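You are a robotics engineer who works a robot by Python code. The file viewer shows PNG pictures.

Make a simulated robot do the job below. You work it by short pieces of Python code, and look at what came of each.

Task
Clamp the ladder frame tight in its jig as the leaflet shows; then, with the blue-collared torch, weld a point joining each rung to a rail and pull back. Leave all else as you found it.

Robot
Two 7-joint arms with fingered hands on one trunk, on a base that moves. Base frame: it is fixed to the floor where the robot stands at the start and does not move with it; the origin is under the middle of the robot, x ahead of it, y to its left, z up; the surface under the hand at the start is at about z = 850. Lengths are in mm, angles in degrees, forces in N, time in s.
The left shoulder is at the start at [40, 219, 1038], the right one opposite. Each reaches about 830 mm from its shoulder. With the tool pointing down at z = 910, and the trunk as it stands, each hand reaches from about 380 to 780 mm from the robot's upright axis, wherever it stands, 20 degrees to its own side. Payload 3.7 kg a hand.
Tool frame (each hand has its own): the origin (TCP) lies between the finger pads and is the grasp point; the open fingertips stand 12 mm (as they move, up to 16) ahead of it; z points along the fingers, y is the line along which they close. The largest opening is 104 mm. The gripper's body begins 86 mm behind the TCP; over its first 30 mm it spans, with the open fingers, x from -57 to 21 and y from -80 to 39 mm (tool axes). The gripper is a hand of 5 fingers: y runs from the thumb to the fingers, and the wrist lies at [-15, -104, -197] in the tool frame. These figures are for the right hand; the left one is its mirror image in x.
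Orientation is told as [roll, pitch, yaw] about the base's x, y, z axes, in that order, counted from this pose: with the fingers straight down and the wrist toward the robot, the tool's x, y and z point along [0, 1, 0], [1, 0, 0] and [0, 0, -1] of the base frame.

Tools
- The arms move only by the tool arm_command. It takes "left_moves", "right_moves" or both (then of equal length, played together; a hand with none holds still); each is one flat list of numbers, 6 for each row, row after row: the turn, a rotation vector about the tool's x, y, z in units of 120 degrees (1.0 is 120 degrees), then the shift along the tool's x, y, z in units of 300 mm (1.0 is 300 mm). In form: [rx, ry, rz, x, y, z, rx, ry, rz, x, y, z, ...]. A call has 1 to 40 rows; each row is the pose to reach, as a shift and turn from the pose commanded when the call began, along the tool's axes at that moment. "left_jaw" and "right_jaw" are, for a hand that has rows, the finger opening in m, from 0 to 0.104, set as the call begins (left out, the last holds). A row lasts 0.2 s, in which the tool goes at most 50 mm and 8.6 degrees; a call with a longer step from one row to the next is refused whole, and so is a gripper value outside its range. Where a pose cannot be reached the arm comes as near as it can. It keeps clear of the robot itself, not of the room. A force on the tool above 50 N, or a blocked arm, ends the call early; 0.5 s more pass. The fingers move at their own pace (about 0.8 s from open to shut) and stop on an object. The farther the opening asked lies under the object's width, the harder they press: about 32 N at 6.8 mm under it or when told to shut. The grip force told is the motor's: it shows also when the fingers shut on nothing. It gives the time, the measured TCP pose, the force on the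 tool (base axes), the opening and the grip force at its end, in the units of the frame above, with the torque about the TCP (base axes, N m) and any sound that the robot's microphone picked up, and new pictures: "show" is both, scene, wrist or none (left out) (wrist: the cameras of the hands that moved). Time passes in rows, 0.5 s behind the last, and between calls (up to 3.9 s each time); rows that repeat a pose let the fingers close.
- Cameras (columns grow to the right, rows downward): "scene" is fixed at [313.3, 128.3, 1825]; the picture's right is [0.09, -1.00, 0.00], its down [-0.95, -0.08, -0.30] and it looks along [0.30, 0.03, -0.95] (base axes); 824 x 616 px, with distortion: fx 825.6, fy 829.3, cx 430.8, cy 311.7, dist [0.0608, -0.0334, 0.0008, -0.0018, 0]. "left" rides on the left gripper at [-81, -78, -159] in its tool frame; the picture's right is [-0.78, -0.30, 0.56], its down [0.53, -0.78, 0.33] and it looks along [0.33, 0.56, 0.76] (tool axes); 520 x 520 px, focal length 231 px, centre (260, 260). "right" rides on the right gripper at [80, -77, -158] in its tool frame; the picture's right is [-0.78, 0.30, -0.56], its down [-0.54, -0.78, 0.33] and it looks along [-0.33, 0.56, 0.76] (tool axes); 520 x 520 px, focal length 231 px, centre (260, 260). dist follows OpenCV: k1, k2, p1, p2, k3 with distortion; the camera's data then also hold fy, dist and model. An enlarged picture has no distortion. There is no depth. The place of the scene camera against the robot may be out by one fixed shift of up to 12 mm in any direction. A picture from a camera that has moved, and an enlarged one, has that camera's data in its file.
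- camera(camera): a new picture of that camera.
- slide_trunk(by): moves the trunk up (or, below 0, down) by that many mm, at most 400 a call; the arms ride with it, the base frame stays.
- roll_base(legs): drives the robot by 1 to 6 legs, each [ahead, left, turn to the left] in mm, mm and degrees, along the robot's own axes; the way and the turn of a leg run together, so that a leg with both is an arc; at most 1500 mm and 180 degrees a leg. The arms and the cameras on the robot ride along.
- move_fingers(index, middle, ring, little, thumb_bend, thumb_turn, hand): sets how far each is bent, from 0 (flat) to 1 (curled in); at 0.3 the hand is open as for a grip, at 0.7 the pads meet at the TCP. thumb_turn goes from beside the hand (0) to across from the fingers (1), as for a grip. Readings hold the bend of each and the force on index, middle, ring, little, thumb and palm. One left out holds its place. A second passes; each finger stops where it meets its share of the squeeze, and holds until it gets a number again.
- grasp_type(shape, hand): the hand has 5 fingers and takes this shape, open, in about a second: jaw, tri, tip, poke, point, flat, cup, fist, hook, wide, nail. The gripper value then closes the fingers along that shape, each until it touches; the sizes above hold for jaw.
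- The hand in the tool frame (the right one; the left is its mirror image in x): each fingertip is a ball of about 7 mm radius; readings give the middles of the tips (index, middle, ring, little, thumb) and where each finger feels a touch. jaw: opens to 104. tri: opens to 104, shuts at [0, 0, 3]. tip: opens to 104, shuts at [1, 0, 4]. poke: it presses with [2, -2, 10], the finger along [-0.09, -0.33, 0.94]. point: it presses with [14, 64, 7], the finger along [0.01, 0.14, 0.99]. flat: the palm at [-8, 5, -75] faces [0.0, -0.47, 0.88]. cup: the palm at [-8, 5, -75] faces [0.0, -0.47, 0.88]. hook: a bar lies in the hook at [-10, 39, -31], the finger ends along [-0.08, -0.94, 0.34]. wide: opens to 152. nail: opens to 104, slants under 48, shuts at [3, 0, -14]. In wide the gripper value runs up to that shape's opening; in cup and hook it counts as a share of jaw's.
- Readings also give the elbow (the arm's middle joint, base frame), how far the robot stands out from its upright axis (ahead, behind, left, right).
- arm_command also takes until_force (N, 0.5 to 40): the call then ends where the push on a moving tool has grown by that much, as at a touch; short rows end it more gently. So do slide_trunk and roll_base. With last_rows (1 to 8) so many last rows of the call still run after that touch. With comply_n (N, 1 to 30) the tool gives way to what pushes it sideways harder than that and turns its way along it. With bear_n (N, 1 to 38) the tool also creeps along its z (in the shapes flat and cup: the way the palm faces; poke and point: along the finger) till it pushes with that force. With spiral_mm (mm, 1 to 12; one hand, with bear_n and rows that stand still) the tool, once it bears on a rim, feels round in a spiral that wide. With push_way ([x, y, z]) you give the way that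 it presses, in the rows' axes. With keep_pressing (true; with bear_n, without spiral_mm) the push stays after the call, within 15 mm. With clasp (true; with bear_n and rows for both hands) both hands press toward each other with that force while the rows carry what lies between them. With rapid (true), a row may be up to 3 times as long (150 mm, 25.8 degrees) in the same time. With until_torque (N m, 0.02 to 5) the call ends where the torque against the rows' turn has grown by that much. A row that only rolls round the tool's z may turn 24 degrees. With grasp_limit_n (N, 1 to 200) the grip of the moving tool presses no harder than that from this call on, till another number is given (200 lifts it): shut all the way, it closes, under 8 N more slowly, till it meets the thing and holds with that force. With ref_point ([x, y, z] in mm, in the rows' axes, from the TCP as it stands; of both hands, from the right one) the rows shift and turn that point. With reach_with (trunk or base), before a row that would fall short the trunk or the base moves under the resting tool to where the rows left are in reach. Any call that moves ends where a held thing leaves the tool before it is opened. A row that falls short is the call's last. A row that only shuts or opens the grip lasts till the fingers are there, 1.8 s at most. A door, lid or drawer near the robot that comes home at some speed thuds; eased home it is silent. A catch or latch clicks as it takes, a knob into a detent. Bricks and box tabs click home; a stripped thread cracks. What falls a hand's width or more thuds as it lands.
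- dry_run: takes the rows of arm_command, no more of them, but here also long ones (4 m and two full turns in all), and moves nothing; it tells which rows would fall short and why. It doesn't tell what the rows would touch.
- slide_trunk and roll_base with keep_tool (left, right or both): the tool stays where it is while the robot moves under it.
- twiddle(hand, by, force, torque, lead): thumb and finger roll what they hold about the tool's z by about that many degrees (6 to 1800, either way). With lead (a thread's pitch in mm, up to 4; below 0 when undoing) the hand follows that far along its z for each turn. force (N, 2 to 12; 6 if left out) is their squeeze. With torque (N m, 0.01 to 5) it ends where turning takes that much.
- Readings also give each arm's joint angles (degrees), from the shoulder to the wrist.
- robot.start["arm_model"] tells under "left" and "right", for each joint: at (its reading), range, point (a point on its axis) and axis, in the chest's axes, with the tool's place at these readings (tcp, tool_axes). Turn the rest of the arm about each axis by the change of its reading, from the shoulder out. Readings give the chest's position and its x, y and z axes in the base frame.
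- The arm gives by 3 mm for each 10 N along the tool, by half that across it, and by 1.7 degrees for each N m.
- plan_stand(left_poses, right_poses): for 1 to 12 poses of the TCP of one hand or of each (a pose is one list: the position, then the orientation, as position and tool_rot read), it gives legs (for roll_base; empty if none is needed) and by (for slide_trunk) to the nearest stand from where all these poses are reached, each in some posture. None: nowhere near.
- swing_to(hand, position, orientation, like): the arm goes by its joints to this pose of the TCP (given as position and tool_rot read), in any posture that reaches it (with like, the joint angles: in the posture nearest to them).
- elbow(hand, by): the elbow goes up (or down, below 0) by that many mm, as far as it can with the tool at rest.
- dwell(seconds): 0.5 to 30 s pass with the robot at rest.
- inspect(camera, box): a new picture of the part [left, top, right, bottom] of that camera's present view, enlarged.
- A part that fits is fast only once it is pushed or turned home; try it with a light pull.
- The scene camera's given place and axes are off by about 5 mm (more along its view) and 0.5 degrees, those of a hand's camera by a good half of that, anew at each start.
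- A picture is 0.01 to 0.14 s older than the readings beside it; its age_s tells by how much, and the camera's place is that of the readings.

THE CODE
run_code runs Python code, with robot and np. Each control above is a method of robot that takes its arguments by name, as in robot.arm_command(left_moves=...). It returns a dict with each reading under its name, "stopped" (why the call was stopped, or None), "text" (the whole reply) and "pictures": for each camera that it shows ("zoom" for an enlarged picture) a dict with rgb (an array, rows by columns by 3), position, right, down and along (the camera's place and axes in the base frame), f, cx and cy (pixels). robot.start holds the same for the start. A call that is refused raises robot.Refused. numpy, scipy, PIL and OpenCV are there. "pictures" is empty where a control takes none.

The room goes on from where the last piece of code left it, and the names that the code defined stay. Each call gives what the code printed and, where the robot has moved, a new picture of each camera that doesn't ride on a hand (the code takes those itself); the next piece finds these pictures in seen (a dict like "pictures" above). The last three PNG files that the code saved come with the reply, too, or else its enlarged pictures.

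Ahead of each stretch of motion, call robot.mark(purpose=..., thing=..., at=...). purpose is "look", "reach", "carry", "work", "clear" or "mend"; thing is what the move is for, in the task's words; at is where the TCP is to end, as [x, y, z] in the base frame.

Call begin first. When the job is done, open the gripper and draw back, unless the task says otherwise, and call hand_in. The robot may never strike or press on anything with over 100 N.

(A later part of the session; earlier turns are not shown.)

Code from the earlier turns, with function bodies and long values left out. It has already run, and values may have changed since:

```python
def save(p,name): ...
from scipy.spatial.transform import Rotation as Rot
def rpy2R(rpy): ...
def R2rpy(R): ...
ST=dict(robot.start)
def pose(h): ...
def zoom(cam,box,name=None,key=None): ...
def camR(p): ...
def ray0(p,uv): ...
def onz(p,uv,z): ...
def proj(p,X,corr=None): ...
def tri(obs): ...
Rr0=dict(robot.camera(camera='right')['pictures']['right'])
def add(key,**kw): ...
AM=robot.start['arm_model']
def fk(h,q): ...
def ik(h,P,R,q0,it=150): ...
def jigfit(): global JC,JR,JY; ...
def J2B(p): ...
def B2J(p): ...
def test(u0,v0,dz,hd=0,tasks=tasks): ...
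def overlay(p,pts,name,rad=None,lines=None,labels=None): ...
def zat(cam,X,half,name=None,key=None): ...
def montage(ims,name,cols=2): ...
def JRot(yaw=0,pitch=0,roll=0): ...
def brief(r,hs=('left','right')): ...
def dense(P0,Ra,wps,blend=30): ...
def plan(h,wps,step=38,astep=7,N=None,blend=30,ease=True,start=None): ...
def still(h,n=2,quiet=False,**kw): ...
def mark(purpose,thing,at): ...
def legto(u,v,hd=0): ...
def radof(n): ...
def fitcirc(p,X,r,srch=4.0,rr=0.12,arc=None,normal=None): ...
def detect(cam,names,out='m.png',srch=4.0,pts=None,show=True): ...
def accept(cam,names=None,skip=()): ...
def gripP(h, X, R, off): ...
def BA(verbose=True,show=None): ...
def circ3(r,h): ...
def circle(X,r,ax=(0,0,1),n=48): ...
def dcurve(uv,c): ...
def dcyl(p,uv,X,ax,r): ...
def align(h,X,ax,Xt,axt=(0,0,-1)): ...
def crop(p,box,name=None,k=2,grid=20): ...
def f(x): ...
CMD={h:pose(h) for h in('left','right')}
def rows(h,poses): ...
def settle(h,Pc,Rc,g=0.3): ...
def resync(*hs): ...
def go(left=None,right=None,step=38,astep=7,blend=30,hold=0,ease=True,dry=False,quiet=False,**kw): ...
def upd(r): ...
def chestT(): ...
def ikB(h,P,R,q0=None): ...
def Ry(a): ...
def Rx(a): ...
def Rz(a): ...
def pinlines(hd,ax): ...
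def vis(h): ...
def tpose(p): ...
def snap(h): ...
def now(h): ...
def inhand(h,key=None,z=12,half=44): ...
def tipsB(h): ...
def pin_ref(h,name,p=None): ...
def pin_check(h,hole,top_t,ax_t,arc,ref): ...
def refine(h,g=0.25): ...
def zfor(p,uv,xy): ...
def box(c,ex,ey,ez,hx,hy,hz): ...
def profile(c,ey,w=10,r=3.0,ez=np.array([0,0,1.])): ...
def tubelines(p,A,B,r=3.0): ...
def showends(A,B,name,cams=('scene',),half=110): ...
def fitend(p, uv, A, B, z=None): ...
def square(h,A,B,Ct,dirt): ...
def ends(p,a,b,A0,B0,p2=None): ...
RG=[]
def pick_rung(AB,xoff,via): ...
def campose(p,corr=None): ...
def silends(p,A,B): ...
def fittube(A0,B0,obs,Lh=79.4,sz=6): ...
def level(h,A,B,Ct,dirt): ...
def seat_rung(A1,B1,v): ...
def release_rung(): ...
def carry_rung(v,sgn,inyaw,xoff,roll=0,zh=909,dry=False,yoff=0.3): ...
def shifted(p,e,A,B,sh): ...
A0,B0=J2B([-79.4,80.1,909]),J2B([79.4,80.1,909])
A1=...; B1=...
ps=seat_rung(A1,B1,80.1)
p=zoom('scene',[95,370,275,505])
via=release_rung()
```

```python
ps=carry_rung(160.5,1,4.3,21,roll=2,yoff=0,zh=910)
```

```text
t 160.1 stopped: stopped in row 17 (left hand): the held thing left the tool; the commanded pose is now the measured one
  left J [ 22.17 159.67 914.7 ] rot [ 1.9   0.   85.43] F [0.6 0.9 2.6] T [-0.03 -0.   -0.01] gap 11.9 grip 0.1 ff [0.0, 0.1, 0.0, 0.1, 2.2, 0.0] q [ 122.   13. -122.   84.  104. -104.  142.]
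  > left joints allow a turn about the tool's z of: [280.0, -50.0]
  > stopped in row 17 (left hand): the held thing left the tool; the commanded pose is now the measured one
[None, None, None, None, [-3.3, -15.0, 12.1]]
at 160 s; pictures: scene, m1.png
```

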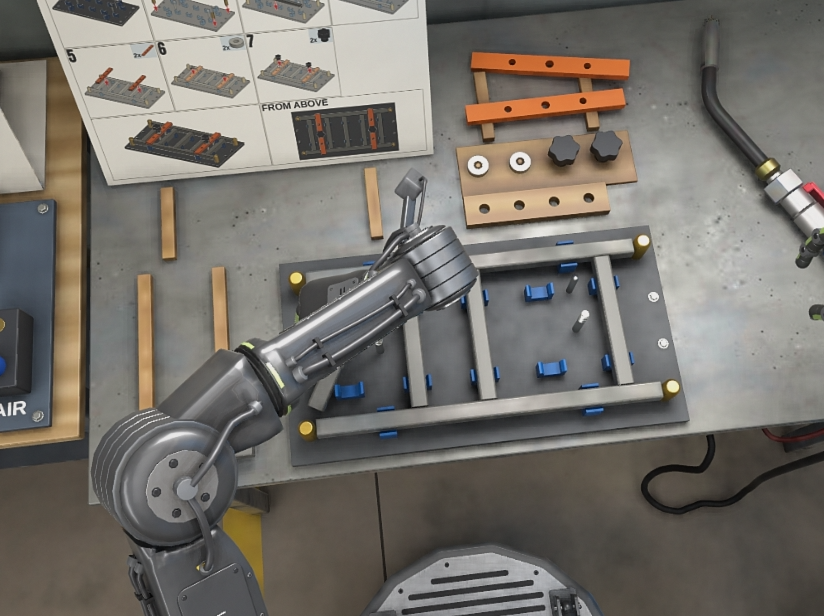

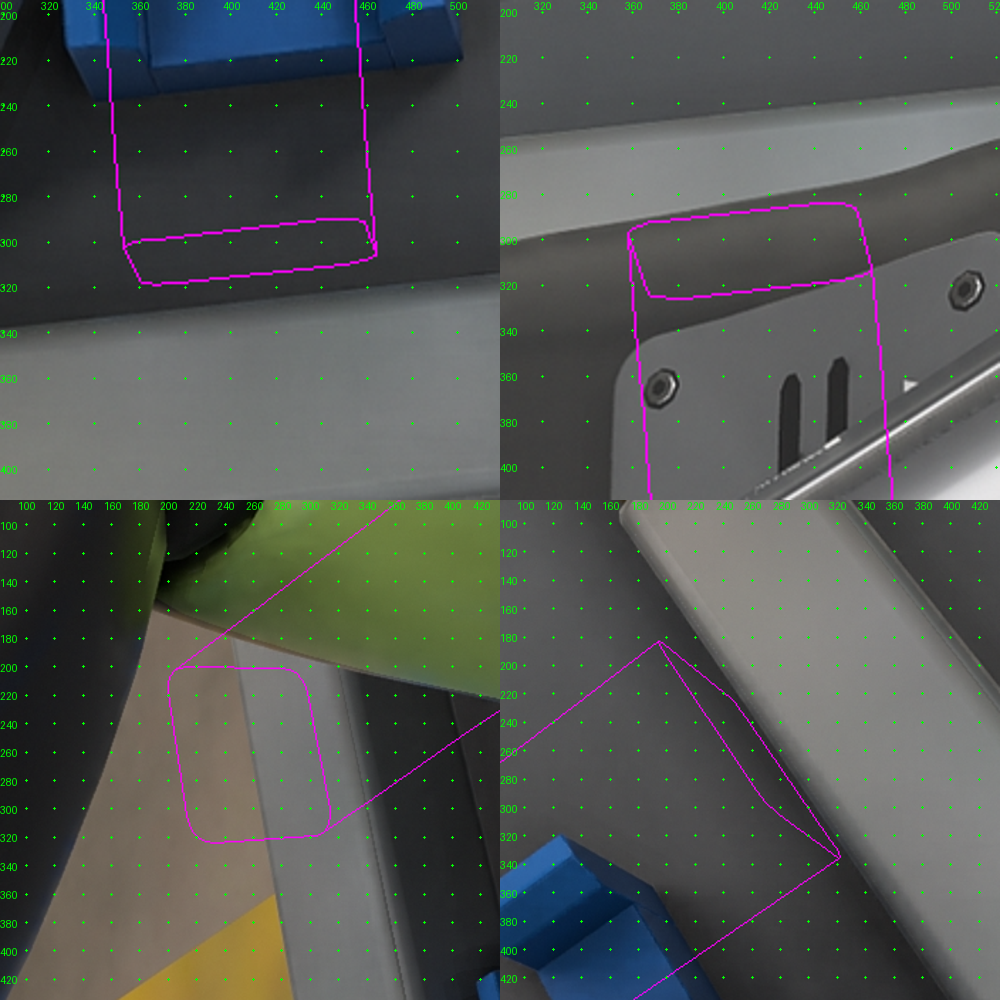

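```python
save(snap('left'),'m1.png'); p=inhand('left',z=25,half=100); save(p,'m2.png'); zoom('scene',[270,260,470,460],'m3.png')
```

```text
at 160 s; pictures: m1.png, m2.png, m3.png
```

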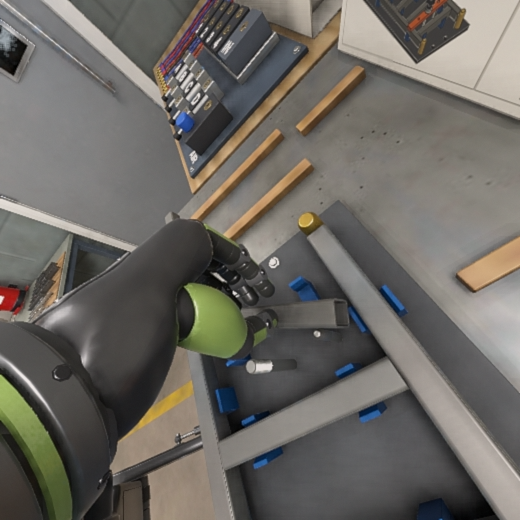

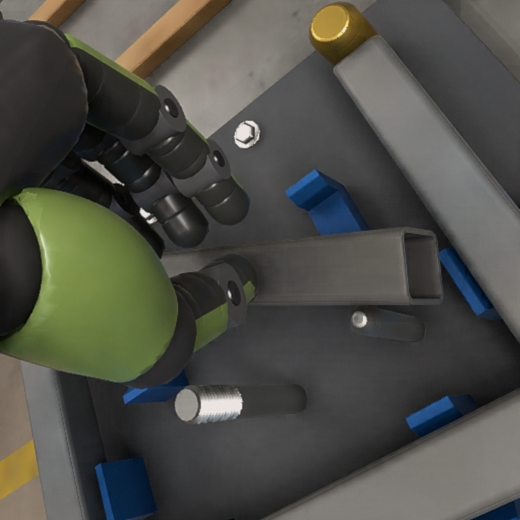

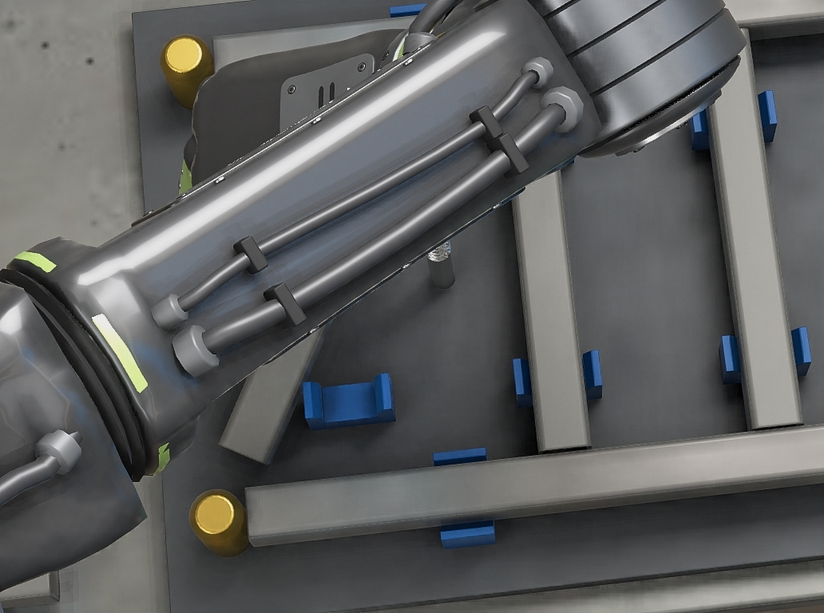

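```python
pL=p; pS=zoom('scene',[270,260,470,460])
A0,B0=J2B([-65,200,873]),J2B([72,130,899])
A1,B1=fittube(A0,B0,[(pL,1,(441,303)),(pL,1,(402,228)),(pS,0,(219,441)),(pS,0,(268,464))],sz=8)
montage([overlay(pL,[],None,lines=tubelines(pL,A1,B1)),overlay(pS,[],None,lines=tubelines(pS,A1,B1)).crop((100,90,620,610))],'m1.png')
```

```text
fit [-61.65 202.64 866.02] [ 71.34 125.34 905.47] [-1.   3.4  1.7 -3.5 -3.5  2.5  3.1 -1.6 -0.   0.7]
at 160 s; pictures: m1.png
```

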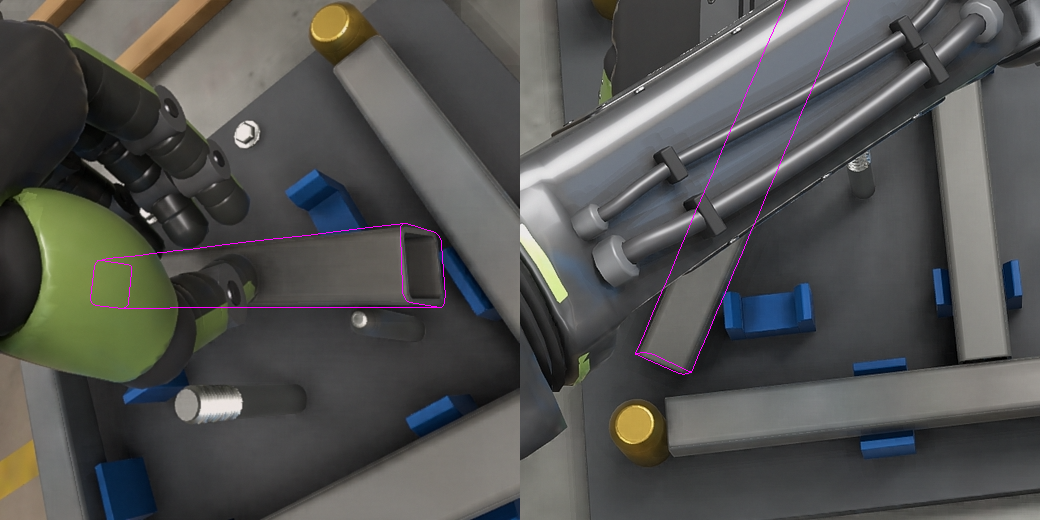

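```python
def rungR(A,B,inyaw=4.2):
    d=(B-A)/np.linalg.norm(B-A); x=-d; y=np.cross([0,0,-1.],x); y/=np.linalg.norm(y); z=np.cross(x,y)
    return np.array([x,y,z]).T@Rz(inyaw)
A1,B1=J2B([-62,202.5,871.3]),J2B([72,125,901.7]); Rg=rungR(A1,B1); print(R2rpy(Rg)-[0,0,JY])
C=(A1+B1)/2; Tg=gripP('left',C,Rg,[-17,1.3,4]); Th=Tg-Rg[:,2]*32
resync('left'); Pc,Rc=CMD['left']
mark('mend','rung',Tg)
go(left=[(Pc+[0,0,12],Rc,6),(Th,Rg)],step=14,astep=6,left_jaw=0.034); refine('left')
ps=showends(A1,B1,'m1.png',('scene','left'))
p=inhand('left',z=30,half=80); overlay(p,tipsB('left'),'m2.png',7,lines=tubelines(p,A1,B1))
```

```text
[-11.08  -0.81  55.84]
t 163.0 stopped: None
  left J [-17.05 176.8  917.3 ] rot [-11.1   -1.1   55.83] F [ 0.53 -0.42  0.  ] T [-0.02  0.   -0.01] gap 33.8 grip 0.0 ff [0.0, 0.0, 0.0, 0.1, 0.1, 0.0] q [ 131.   30. -121.  119.   84.  -88.  141.]
  > left joints allow a turn about the tool's z of: [100.0, -70.0]
at 163 s; pictures: scene, m1.png, m2.png
```

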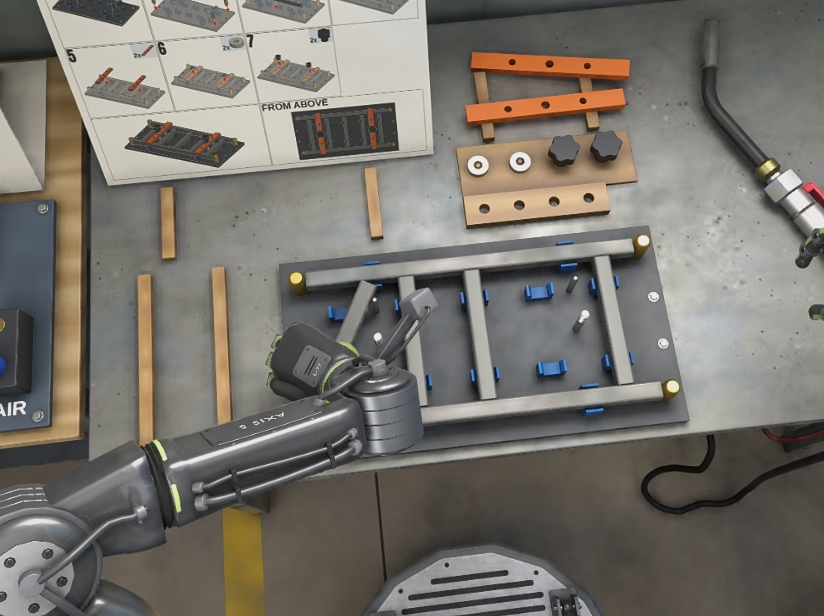

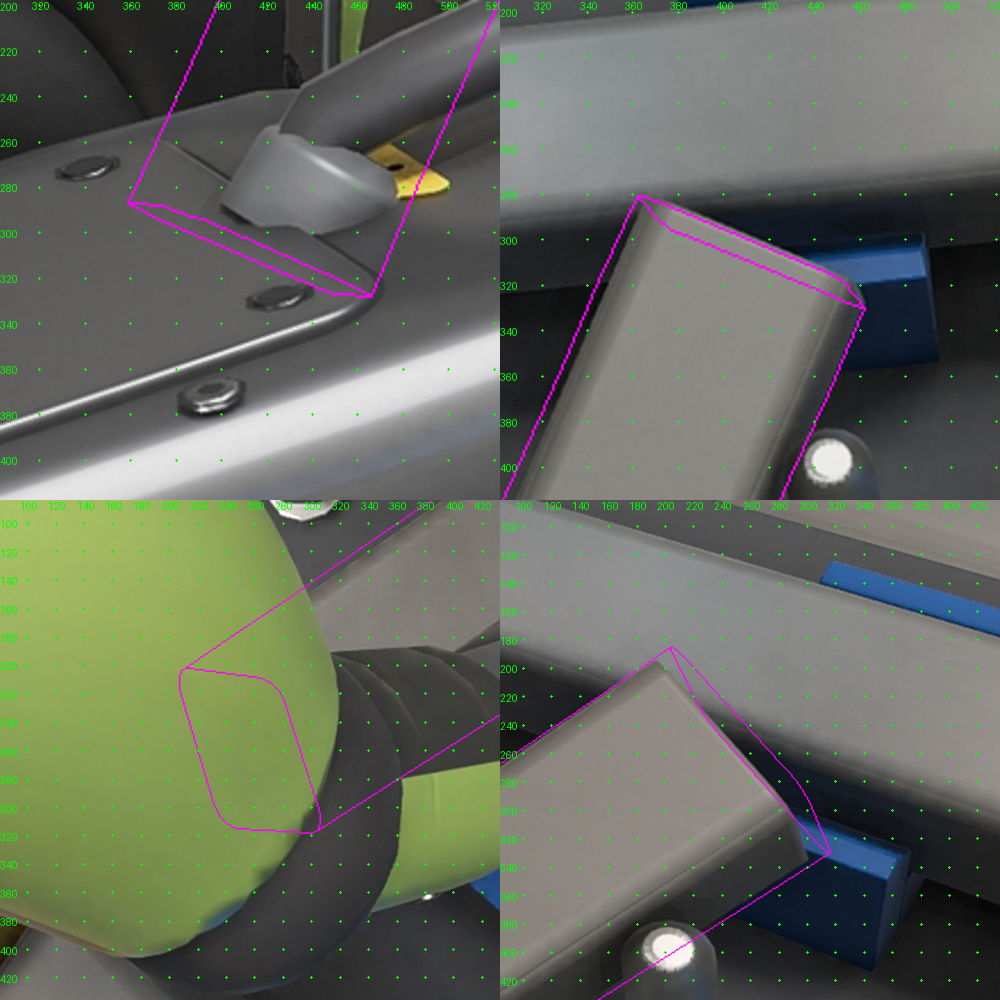

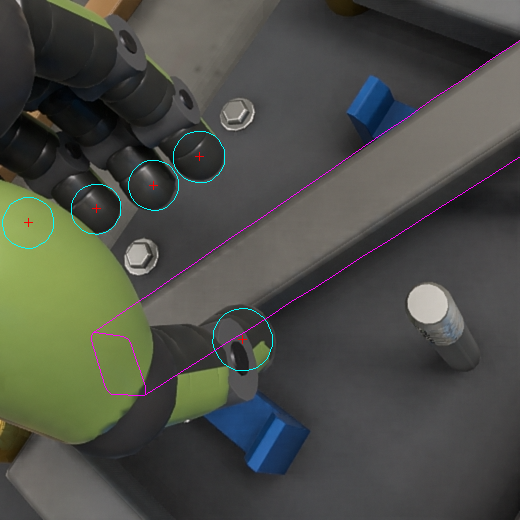

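```python
go(left=[(Tg,Rg)],step=10,until_force=6,quiet=True); refine('left'); brief(ST|{'text':''},['left'])
r=still('left',2,left_jaw=0.013,grasp_limit_n=16); print(ST['left_touch'])
Pc,Rc=CMD['left']; c_t=Rc.T@(C-Pc); print(c_t)
def Rfor(yaw,roll=0): return JRot(yaw-4.3,0,roll)
R1=Rfor(62,-2); R2=Rfor(90,-2)
W=[(Pc+[0,0,10],Rc,5),(gripP('left',C*[1,1,0]+[0,0,917],R1,c_t),R1,6),(gripP('left',J2B([0,160.5,912]),R2,c_t),R2)]
go(left=W,step=10,astep=5); print(ST['left_touch'])
ps=showends(J2B([-79.4,160.5,912]),J2B([79.4,160.5,912]),'m1.png',('scene','left'))
```

```text
t 164.8 stopped: None
  left J [ -8.36 174.87 886.2 ] rot [-11.2   -0.7   55.83] F [-0.15  0.75  1.4 ] T [-0.05  0.    0.  ] gap 33.8 grip 0.1 ff [0.0, 0.1, 0.1, 0.1, 0.0, 0.1] q [ 127.   29. -123.  119.   80.  -86.  144.]
t 166.2 stopped: None
  left J [ -8.6  174.72 886.1 ] rot [-11.2   -0.7   55.93] F [-0.66  0.75  0.2 ] T [ 0.   -0.04  0.04] gap 16.8 grip 16.0 ff [8.2, 3.9, 2.1, 0.1, 14.0, 0.0] q [ 127.   29. -123.  119.   80.  -86.  144.]
  > left joints allow a turn about the tool's z of: [90.0, -70.0]
[[-6.6, 12.3, 3.8], [10.0, 10.4, 2.7], [26.7, 6.9, 0.7], None, [-0.2, -8.4, 2.5]]
[-17.42   0.5    3.27]
t 169.2 stopped: None
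  left J [-18.1  161.08 914.9 ] rot [-1.7   0.   85.83] F [-0.18 -0.37 -1.3 ] T [ 0.    0.   -0.03] gap 17.2 grip 15.7 ff [7.7, 4.2, 2.4, 0.0, 14.3, 0.0] q [ 126.   16. -121.   97.  105. -102.  153.]
  > left joints allow a turn about the tool's z of: [310.0, -50.0]
[[-5.7, 12.0, 3.5], [9.6, 9.4, 3.0], [26.8, 7.6, 0.1], None, [2.0, -9.1, 1.8]]
at 169 s; pictures: scene, m1.png
```

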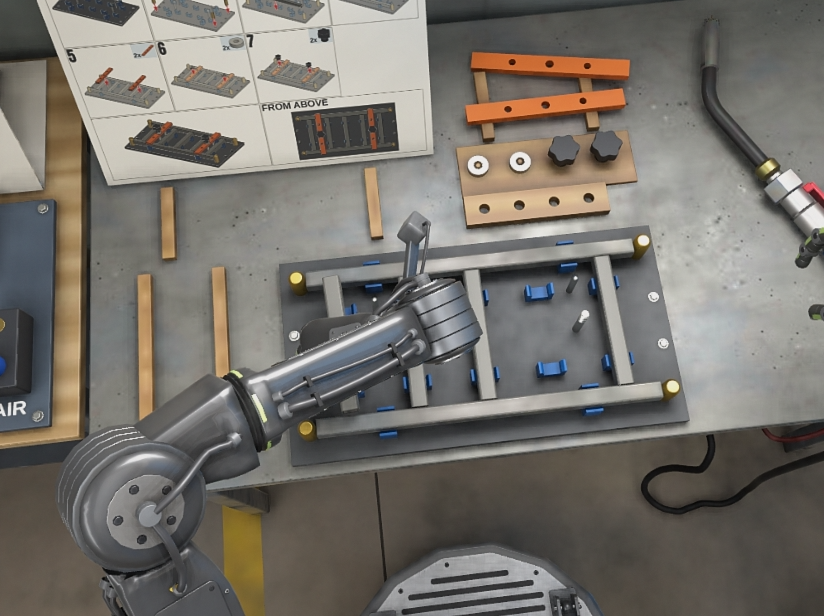

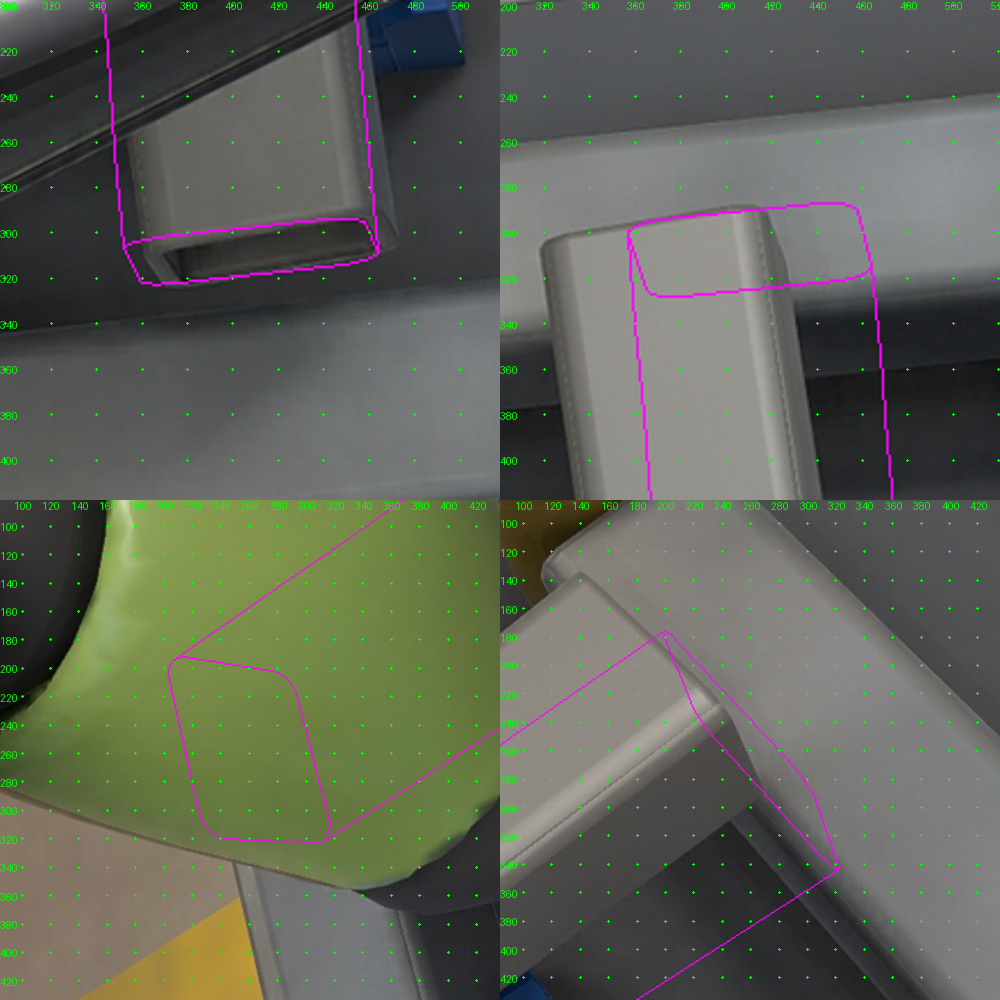

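```python
A0,B0=J2B([-79.4,160.5,912]),J2B([79.4,160.5,912])
A1,B1=fittube(A0,B0,shifted(ps[0],0,A0,B0,(7,-2))+shifted(ps[1],1,A0,B0,(-37,3))+[(ps[3],1,(139,135)),(ps[3],1,(267,287))],sz=1.5)
Ct=J2B([0,160.5,907]); T,Rn=level('left',A1,B1,Ct,JR[:,0]); Q=Rot.from_rotvec(JR[:,0]*np.radians(2)).as_matrix(); T=Ct+Q@(T-Ct); Rn=Q@Rn
go(left=[(T,Rn)],step=5,astep=1.6)
ps=showends(J2B([-79.4,160.5,907]),J2B([79.4,160.5,907]),'m1.png',('scene','left'))
```

```text
fit [-80.47 158.82 917.3 ] [ 78.06 167.91 915.85] [ 0.   1.9 -0.  -0.6 -0.7 -0.8 -0.9  1.5  1.1 -1.1  1.5  1.6  3.1 -0.1]
turn 3.33 shift [ 1.21 -2.86 -9.58]
t 170.5 stopped: None
  left J [-15.38 158.47 906.6 ] rot [-2.4  -2.1  82.53] F [-0.33  0.38  0.2 ] T [ 0.01  0.02 -0.03] gap 17.1 grip 15.8 ff [7.4, 4.2, 2.4, 0.0, 14.2, 0.0] q [ 126.   15. -121.   99.  103. -101.  152.]
  > left joints allow a turn about the tool's z of: [310.0, -50.0]
at 171 s; pictures: scene, m1.png
```

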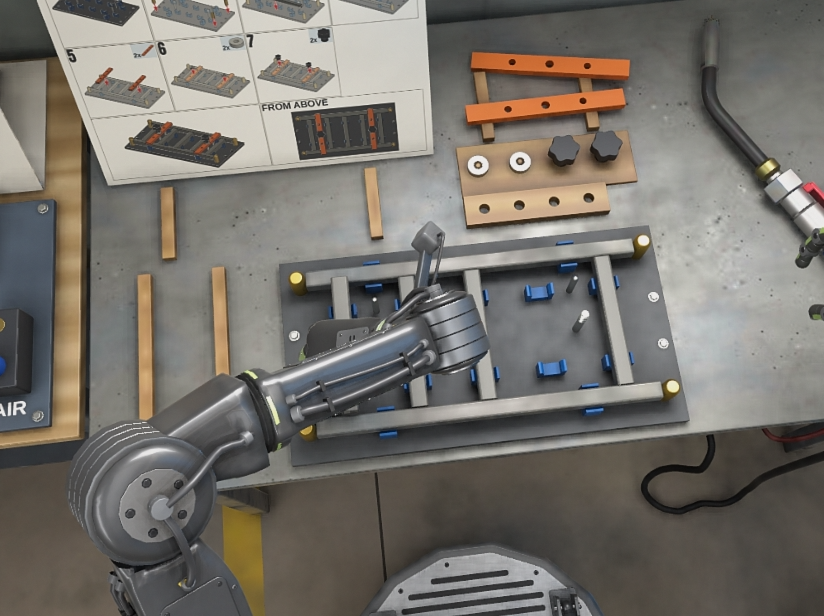

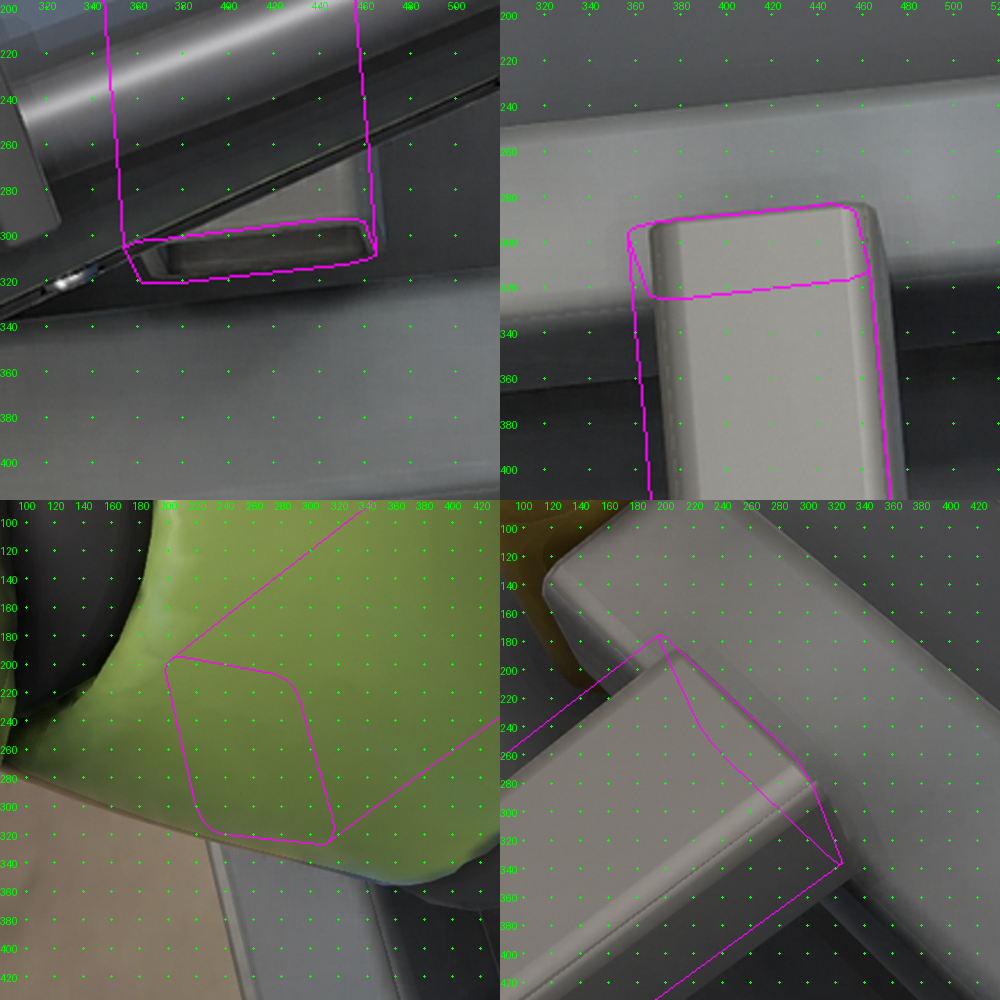

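```python
A0,B0=J2B([-79.4,160.5,907]),J2B([79.4,160.5,907])
ob=shifted(ps[0],0,A0,B0,(5,-1))+shifted(ps[1],1,A0,B0,(9,0))+[(ps[3],1,(208,186)),(ps[3],1,(334,346))]
A1,B1=fittube(A0-[0,0,3.4],B0-[0,0,3.4],ob,sz=0.5)
ps=seat_rung(A1,B1,160.5)
```

```text
fit [-78.81 159.82 902.89] [ 79.98 159.14 905.17] [ 0.2  0.9 -0.1  0.6 -0.9 -0.3 -0.7 -0.   0.4  0.4  1.5  0.3  0.9  0.1]
turn 0.86 shift [-0.59  1.02 -0.5 ]
t 172.4 stopped: stopped in row 7 (left hand): the force on the tool changed by as much as was asked; the commanded pose now lies on the row's line, as far along as the tool got
  left J [-17.38 160.62 893.8 ] rot [-1.3  -2.1  82.53] F [0.14 0.69 0.8 ] T [ 0.02  0.11 -0.02] gap 14.8 grip 15.0 ff [6.4, 4.2, 5.1, 0.0, 13.2, 0.0] q [ 124.   15. -122.   99.  102. -101.  153.]
  > left joints allow a turn about the tool's z of: [310.0, -50.0]
  > stopped in row 7 (left hand): the force on the tool changed by as much as was asked; the commanded pose now lies on the row's line, as far along as the tool got
[[-7.0, 11.5, 2.9], [10.7, 8.8, 4.1], [29.0, 9.3, 3.1], None, [1.6, -10.0, 2.8]] [-17.09 160.02 894.06]
at 172 s; pictures: scene, m1.png
```

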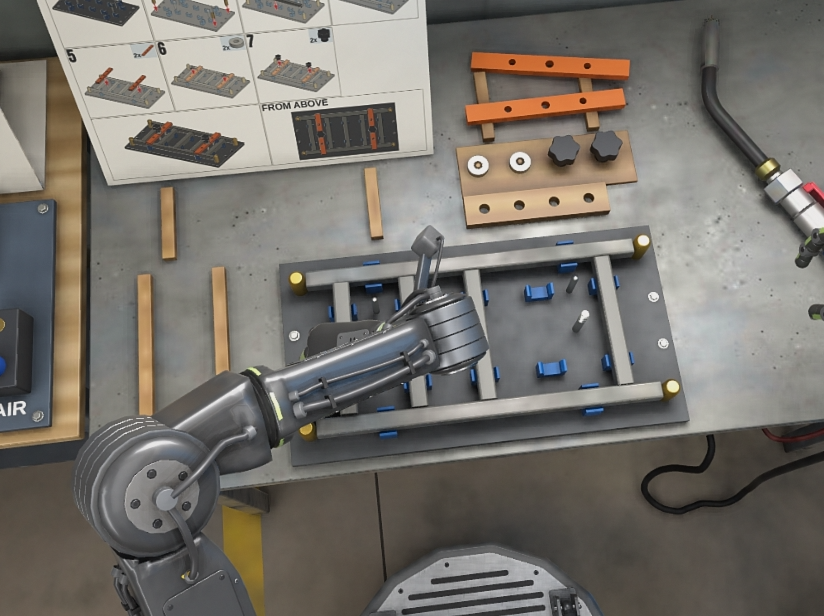

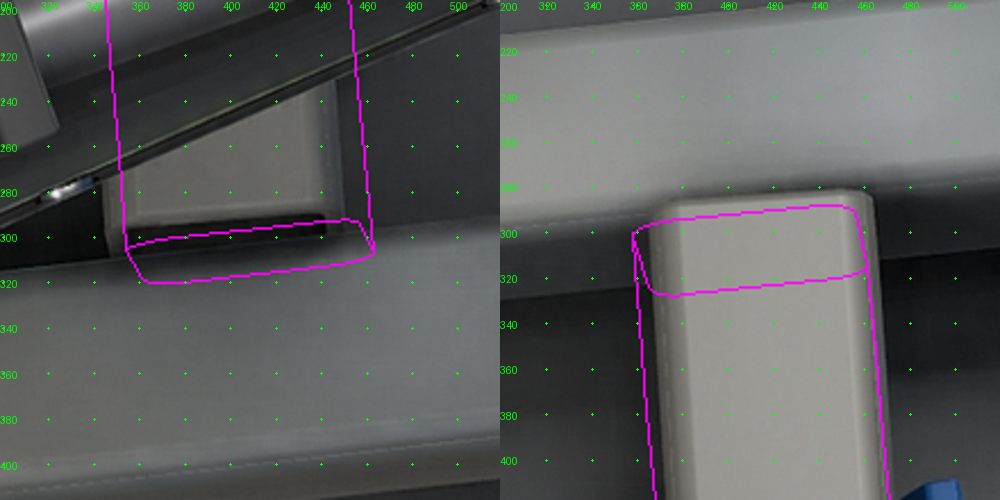

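```python
T,Rn=level('left',J2B([-79.4,162.6,890]),J2B([79.4,159.3,890]),J2B([0,160.5,889.5]),JR[:,0])
go(left=[(T,Rn)],step=3,astep=1.5,quiet=True)
mark('clear','rung',T+[0,0,70])
r=still('left',1,left_jaw=0.029)
ps=showends(J2B([-79.4,160.5,883.2]),J2B([79.4,160.5,883.2]),'m1.png',('scene','left'))
```

```text
turn 1.19 shift [ 0.   -0.45 -0.5 ]
t 174.6 stopped: None
  left J [-17.35 157.86 891.6 ] rot [-1.3  -2.1  84.03] F [0.22 0.06 0.6 ] T [-0.01  0.    0.01] gap 29.2 grip 0.1 ff [0.0, 0.0, 0.0, 0.1, 0.0, 0.0] q [ 124.   15. -122.   98.  103. -101.  154.]
  > left joints allow a turn about the tool's z of: [310.0, -40.0]
at 175 s; pictures: scene, m1.png
```

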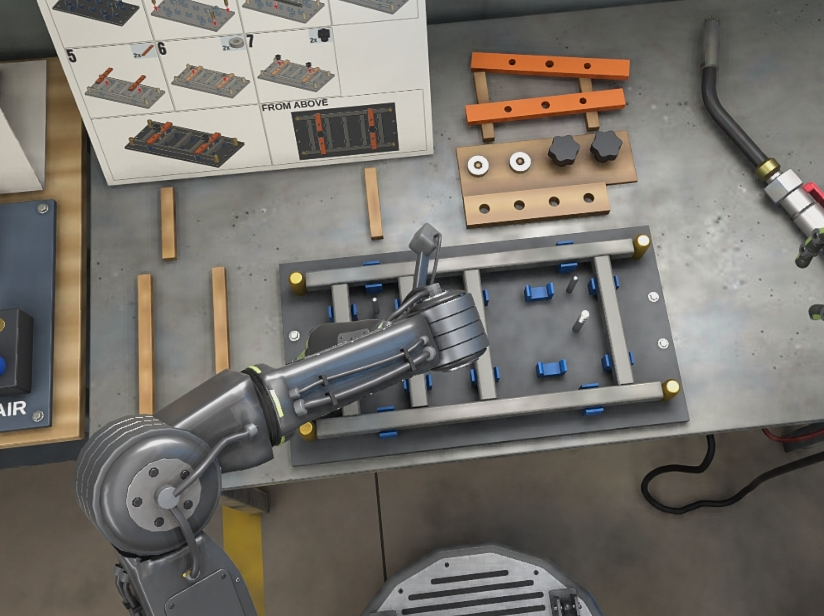

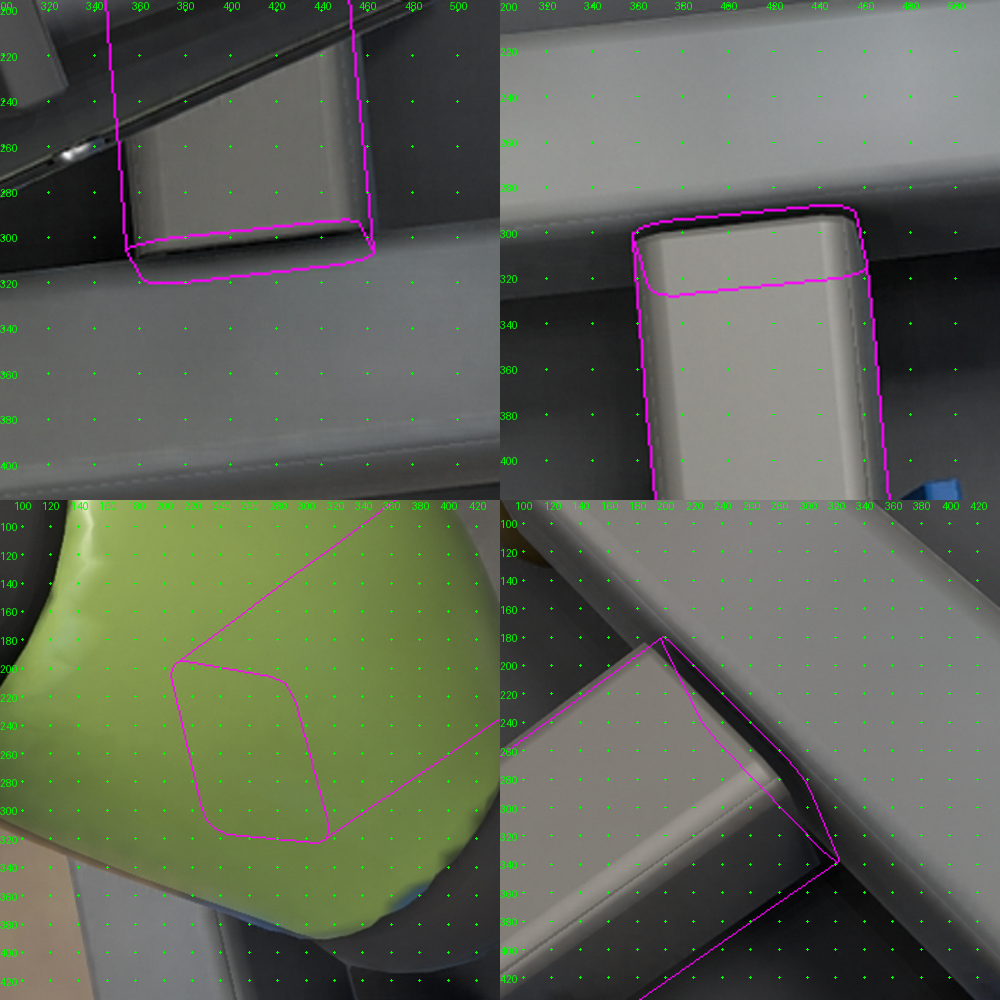

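```python
for uv in[(70,506),(76,498),(85,503),(98,520)]: print('cable',B2J(onz(Rr0,uv,8)))
print('base right',[B2J(onz(Rr0,uv,250)) for uv in[(50,410),(71,430),(77,460),(64,520)]])
tasksB=[('left','rung',(-17,-80,887),86),('left','rungUp',(-17,-80,950),86),('left','barN',(304,-129,870),-4),('left','barF',(366,-144,868),-17),('left','barR',(0,-120,902),-94),('left','barL',(0,120,902),-94),('left','barRup',(0,-120,950),-94),('left','w1',(232,-30,865),-20),('left','k2',(231,-194,885),-20),('left','knobR',(0,-120,930),-30),('left','knobL',(0,120,930),-30),('right','k1',(231,-140,885),0),('right','knobR',(0,-120,930),0),('right','knobL',(0,120,930),0)]
def test(u0,v0,dz,hd=0,tasks=tasksB):
    out=[]; Rh=Rz(-hd)
    for h,n,P,yaw in tasks:
        Pc=Rh@np.array([P[0]-u0,P[1]-v0,0])+[-3.7,0,P[2]-1037-dz]
        R=rpy2R([0,0,yaw-hd]) if np.isscalar(yaw) else Rz(-hd)@yaw
        q0=np.array(AM[h]['at'],float)
        if h=='left' and np.isscalar(yaw): q0=np.array([100,30,-90,100,80,-85,np.clip(50+yaw-hd,-160,160)],float)
        q,e,m,el=ik(h,Pc,R,q0,70); out.append(f"{h[0]}{n}:{'X%.0f'%e if e>1 else '%.0f'%m}")
    print(u0,v0,dz,hd,' '.join(out))
for a in[(-420,-60,0,0),(-400,-100,0,0),(-380,-150,0,0),(-400,-60,0,-15),(-420,-100,0,-20),(-390,-60,0,-25),(-380,0,0,-30),(-360,-60,0,-10)]: test(*a)
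```

```text
cable [-621.13 -243.71    8.  ]
cable [-601.95 -252.62    8.  ]
cable [-616.91 -285.5     8.  ]
cable [-664.38 -344.42    8.  ]
base right [array([-322.93,  -81.46,  250.  ]), array([-367.67, -151.61,  250.  ]), array([-436.25, -195.91,  250.  ]), array([-560.09, -219.9 ,  250.  ])]
-420 -60 0 0 lrung:8 lrungUp:10 lbarN:X23 lbarF:X80 lbarR:43 lbarL:35 lbarRup:40 lw1:39 lk2:7 lknobR:32 lknobL:17 rk1:43 rknobR:20 rknobL:9
-400 -100 0 0 lrung:6 lrungUp:12 lbarN:13 lbarF:X49 lbarR:40 lbarL:33 lbarRup:40 lw1:47 lk2:20 lknobR:23 lknobL:14 rk1:39 rknobR:21 rknobL:2
-380 -150 0 0 lrung:4 lrungUp:10 lbarN:29 lbarF:X19 lbarR:32 lbarL:31 lbarRup:35 lw1:49 lk2:32 lknobR:15 lknobL:14 rk1:33 rknobR:25 rknobL:X76
-400 -60 0 -15 lrung:0 lrungUp:4 lbarN:38 lbarF:X10 lbarR:30 lbarL:24 lbarRup:33 lw1:46 lk2:38 lknobR:17 lknobL:3 rk1:21 rknobR:28 rknobL:X48
-420 -100 0 -20 lrung:0 lrungUp:3 lbarN:43 lbarF:18 lbarR:26 lbarL:28 lbarRup:29 lw1:47 lk2:43 lknobR:11 lknobL:6 rk1:X29 rknobR:26 rknobL:X163
-390 -60 0 -25 lrung:0 lrungUp:0 lbarN:39 lbarF:45 lbarR:19 lbarL:16 lbarRup:22 lw1:41 lk2:39 lknobR:8 lknobL:X26 rk1:5 rknobR:29 rknobL:X121
-380 0 0 -30 lrung:0 lrungUp:0 lbarN:36 lbarF:47 lbarR:20 lbarL:9 lbarRup:23 lw1:39 lk2:37 lknobR:12 lknobL:X67 rk1:7 rknobR:31 rknobL:X56
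-360 -60 0 -10 lrung:0 lrungUp:3 lbarN:34 lbarF:20 lbarR:26 lbarL:19 lbarRup:29 lw1:44 lk2:33 lknobR:15 lknobL:X10 rk1:35 rknobR:16 rknobL:X6
at 175 s; pictures: none, as the robot has not moved
```

```python
tk=[('left','rung',(-17,-80,890),84),('left','rungUp',(-17,-80,950),84),('left','barF',(366,-144,868),-17),('left','barL',(0,120,902),-94),('left','barR',(0,-120,902),-94),('left','knobL',(0,120,930),-40)]
for u0,v0,hd in[(-410,-10,0),(-380,0,0),(-340,-20,0),(-330,-60,0),(-350,-40,-8),(-420,-30,8),(-440,-50,0)]:
    for dz in(0,90): test(u0,v0,dz,hd,tk)
def pl(P,R): return [float(x) for x in P]+[float(x) for x in R2rpy(R)]
r=robot.plan_stand(left_poses=[pl(J2B([-17,-80,890]),JRot(84)),pl(J2B([-17,-80,950]),JRot(84))]); print(r['text'])
r=robot.plan_stand(left_poses=[pl(J2B([-17,-80,890]),JRot(84)),pl(J2B([366,-144,868]),JRot(-17)),pl(J2B([0,120,902]),JRot(-94))]); print(r['text'])
```

```text
-410 -10 0 0 lrung:4 lrungUp:4 lbarF:X91 lbarL:37 lbarR:35 lknobL:18
-410 -10 90 0 lrung:2 lrungUp:3 lbarF:X99 lbarL:36 lbarR:36 lknobL:15
-380 0 0 0 lrung:2 lrungUp:3 lbarF:X79 lbarL:30 lbarR:35 lknobL:12
-380 0 90 0 lrung:X3 lrungUp:1 lbarF:X84 lbarL:29 lbarR:35 lknobL:8
-340 -20 0 0 lrung:1 lrungUp:5 lbarF:X47 lbarL:21 lbarR:36 lknobL:4
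-340 -20 90 0 lrung:X17 lrungUp:0 lbarF:X49 lbarL:20 lbarR:35 lknobL:0
-330 -60 0 0 lrung:0 lrungUp:5 lbarF:X4 lbarL:20 lbarR:29 lknobL:2
-330 -60 90 0 lrung:X8 lrungUp:0 lbarF:X13 lbarL:19 lbarR:28 lknobL:X9
-350 -40 0 -8 lrung:0 lrungUp:4 lbarF:6 lbarL:18 lbarR:28 lknobL:0
-350 -40 90 -8 lrung:0 lrungUp:0 lbarF:X3 lbarL:16 lbarR:27 lknobL:X28
-420 -30 0 8 lrung:X4 lrungUp:X3 lbarF:X154 lbarL:34 lbarR:27 lknobL:26
-420 -30 90 8 lrung:X5 lrungUp:X5 lbarF:X161 lbarL:41 lbarR:28 lknobL:24
-440 -50 0 0 lrung:10 lrungUp:8 lbarF:X102 lbarL:34 lbarR:40 lknobL:24
-440 -50 90 0 lrung:6 lrungUp:10 lbarF:X112 lbarL:42 lbarR:41 lknobL:22
legs: [[75.0, -75.0, 0.0]]
by: 0.0
legs: [[75.0, -75.0, 0.0], [0.0, 0.0, -60.0]]
by: 0.0
at 175 s; pictures: scene
```

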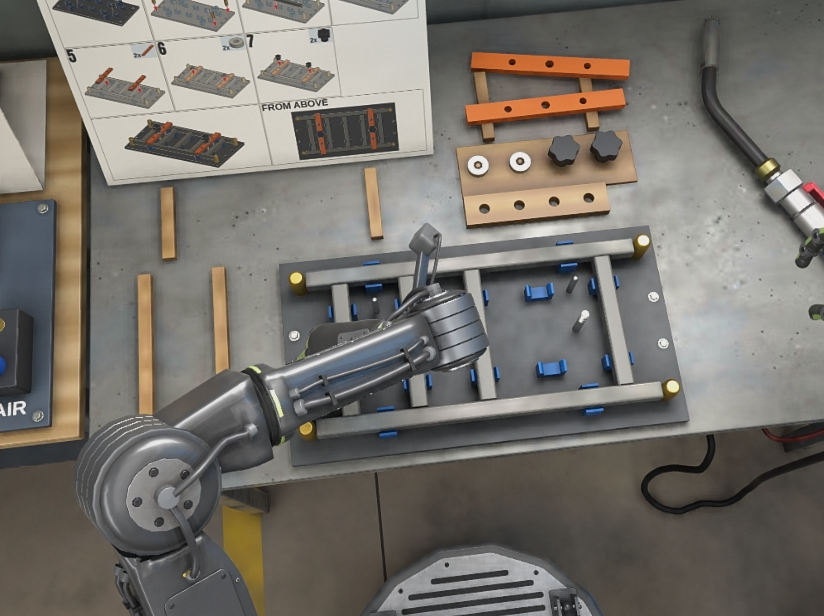

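```python
print(B2J(ST['right_elbow']))
refine('left'); Pc,Rc=CMD['left']
def pick_rung(AB,xoff,via,inyaw=6.0):
    A,B=AB; C=(A+B)/2; d=JR.T@(A-B); yaw=np.degrees(np.arctan2(-d[0],d[1]))
    R=JRot(yaw-inyaw); T=gripP('left',C+[0,0,4.2],R,[xoff,0.5-np.tan(np.radians(inyaw))*xoff,0])
    mark('reach','rung',T)
    go(left=via+[(T+[0,0,70],R,28),(T+[0,0,18],R,5),(T,R)],step=38,quiet=True,left_jaw=0.033); refine('left')
    r=still('left',2,left_jaw=0.013,grasp_limit_n=16); print(ST['left_touch'])
    return C,yaw
go(left=[(Pc+[0,0,50],Rc)],step=25,dry=True)
C0,_=pick_rung(RG[4],-17,[(Pc+[0,0,82],Rc,30)])
```

```text
[-366.24 -510.48 1069.5 ]
5 rows; every row is in reach
left fingertips at the last pose, as now bent (base frame): [[534.0, 261.0, 940.0], [517.0, 260.0, 941.0], [499.0, 259.0, 943.0], [485.0, 258.0, 955.0], [532.0, 216.0, 939.0]]
t 180.9 stopped: None
  left J [-101.71  371.57  874.7 ] rot [ 0.   -0.3  -5.97] F [0.38 0.33 0.1 ] T [-0.   -0.01  0.01] gap 14.9 grip 13.0 ff [8.2, 3.0, 1.9, 0.0, 13.3, 0.0] q [ 138.   98. -125.  132.   76.  -72.   31.]
  > left joints allow a turn about the tool's z of: [200.0, -130.0]
[[-6.2, 9.8, 4.3], [10.5, 7.7, 3.3], [27.6, 5.2, 0.0], None, [-0.5, -11.2, 2.3]]
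at 181 s; pictures: scene
```

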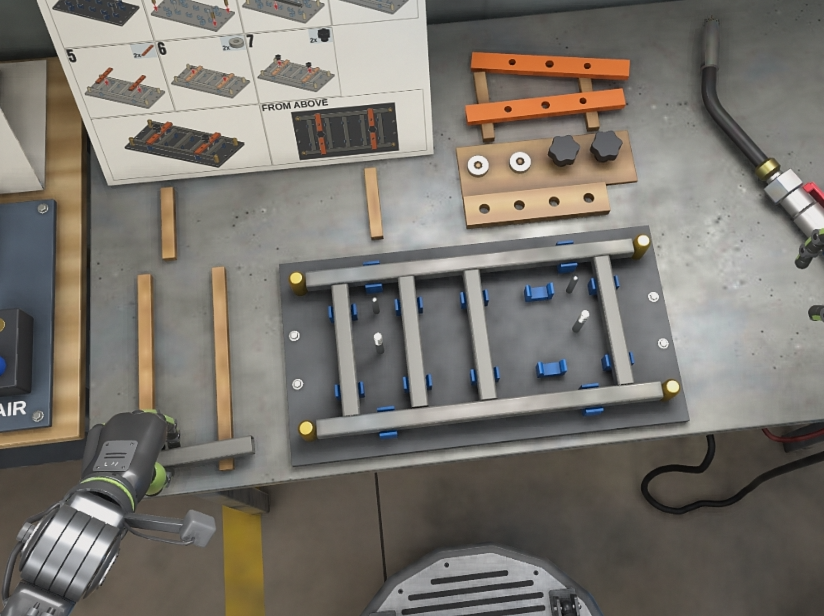

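```python
def roll(legs,**kw):
    b0=np.array(ST['robot x, y, heading']); r=upd(robot.roll_base(legs=legs,**kw)); b1=np.array(ST['robot x, y, heading']); Q=Rz(b1[2]-b0[2])
    for h in('left','right'):
        Pc,Rc=CMD[h]; CMD[h]=(np.r_[b1[:2],0]+Q@(Pc-np.r_[b0[:2],0]),Q@Rc); settle(h,*CMD[h],g=0.35); refine(h)
    brief(r); print('base',B2J(np.r_[b1[:2],0]),b1[2]-JY,r['stands out']); return r
Pc,Rc=CMD['left']
mark('carry','rung',J2B([-17,-80,893]))
go(left=[(Pc+[0,0,92],Rc)],step=26,quiet=True)
r=roll([legto(-435,-55)])
def carry2(v,yaw,xoff,zh,roll=0,**kw):
    inyaw=90-yaw; R=JRot(yaw,0,roll); T=gripP('left',J2B([0,v,zh]),R,[xoff,-0.9-np.tan(np.radians(inyaw))*xoff,3.5+np.tan(np.radians(roll))*xoff])
    return go(left=[(T+[0,0,52],R,24),(T,R)],**kw)
carry2(-80.1,84,-17,909,roll=-1.5,dry=True,step=34,astep=6.5)
```

```text
t 184.3 stopped: None
  left J [-60.62 300.61 966.4 ] rot [-0.3  -0.1  -6.07] F [-0.1   0.02 -1.7 ] T [-0.01  0.04  0.  ] gap 14.2 grip 8.0 ff [4.8, 1.4, 1.5, 0.0, 7.8, 0.1] q [ 143.   90. -112.  126.   90.  -83.   30.]
  right J [  17.18 -412.12 1010.  ] rot [15.2  -0.3   0.03] F [-0.04  0.31 -0.7 ] T [ 0.02 -0.02  0.01] gap 43.0 grip 0.0 ff [0.1, 0.0, 0.0, 0.0, 0.0, 0.0] q [ 123.   79.  -95.  104.  -82.   76. -148.]
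base [-435.25  -59.86    0.  ] -0.06617084896800307 [505.0, 414.0, 602.0, 590.0]
18 rows; every row is in reach
left fingertips at the last pose, as now bent (base frame): [[583.0, 20.0, 908.0], [565.0, 17.0, 909.0], [550.0, 13.0, 912.0], [534.0, 12.0, 923.0], [579.0, -12.0, 909.0]]
at 184 s; pictures: scene
```

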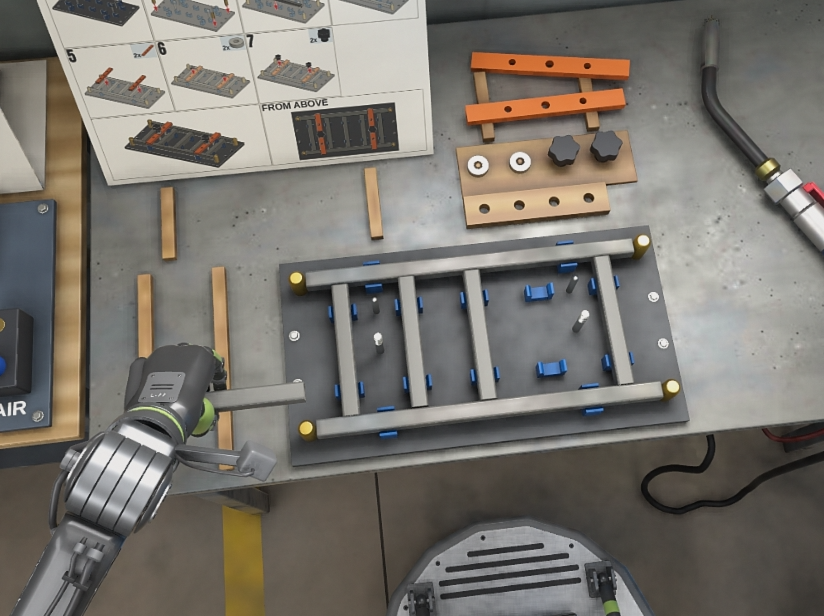

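```python
r=carry2(-80.1,84.5,-17,909,roll=-1.5,step=34,astep=6.5); print(ST['left_touch'])
ps=showends(J2B([-79.4,-80.1,909]),J2B([79.4,-80.1,909]),'m1.png',('scene','left','right'))
```

```text
t 189.1 stopped: None
  left J [-17.52 -79.28 913.8 ] rot [-1.5  -0.1  84.33] F [ 0.69 -0.14 -0.5 ] T [-0.02 -0.04  0.  ] gap 13.4 grip 9.2 ff [6.0, 2.2, 1.5, 0.2, 9.9, 0.0] q [ 116.   -7. -105.   80.  108. -113.  165.]
  > left joints allow a turn about the tool's z of: [320.0, -30.0]
[[-7.5, 8.6, 4.1], [10.2, 6.5, 4.4], [27.7, 4.4, 0.0], None, [0.3, -12.5, 2.9]]
at 189 s; pictures: scene, m1.png
```

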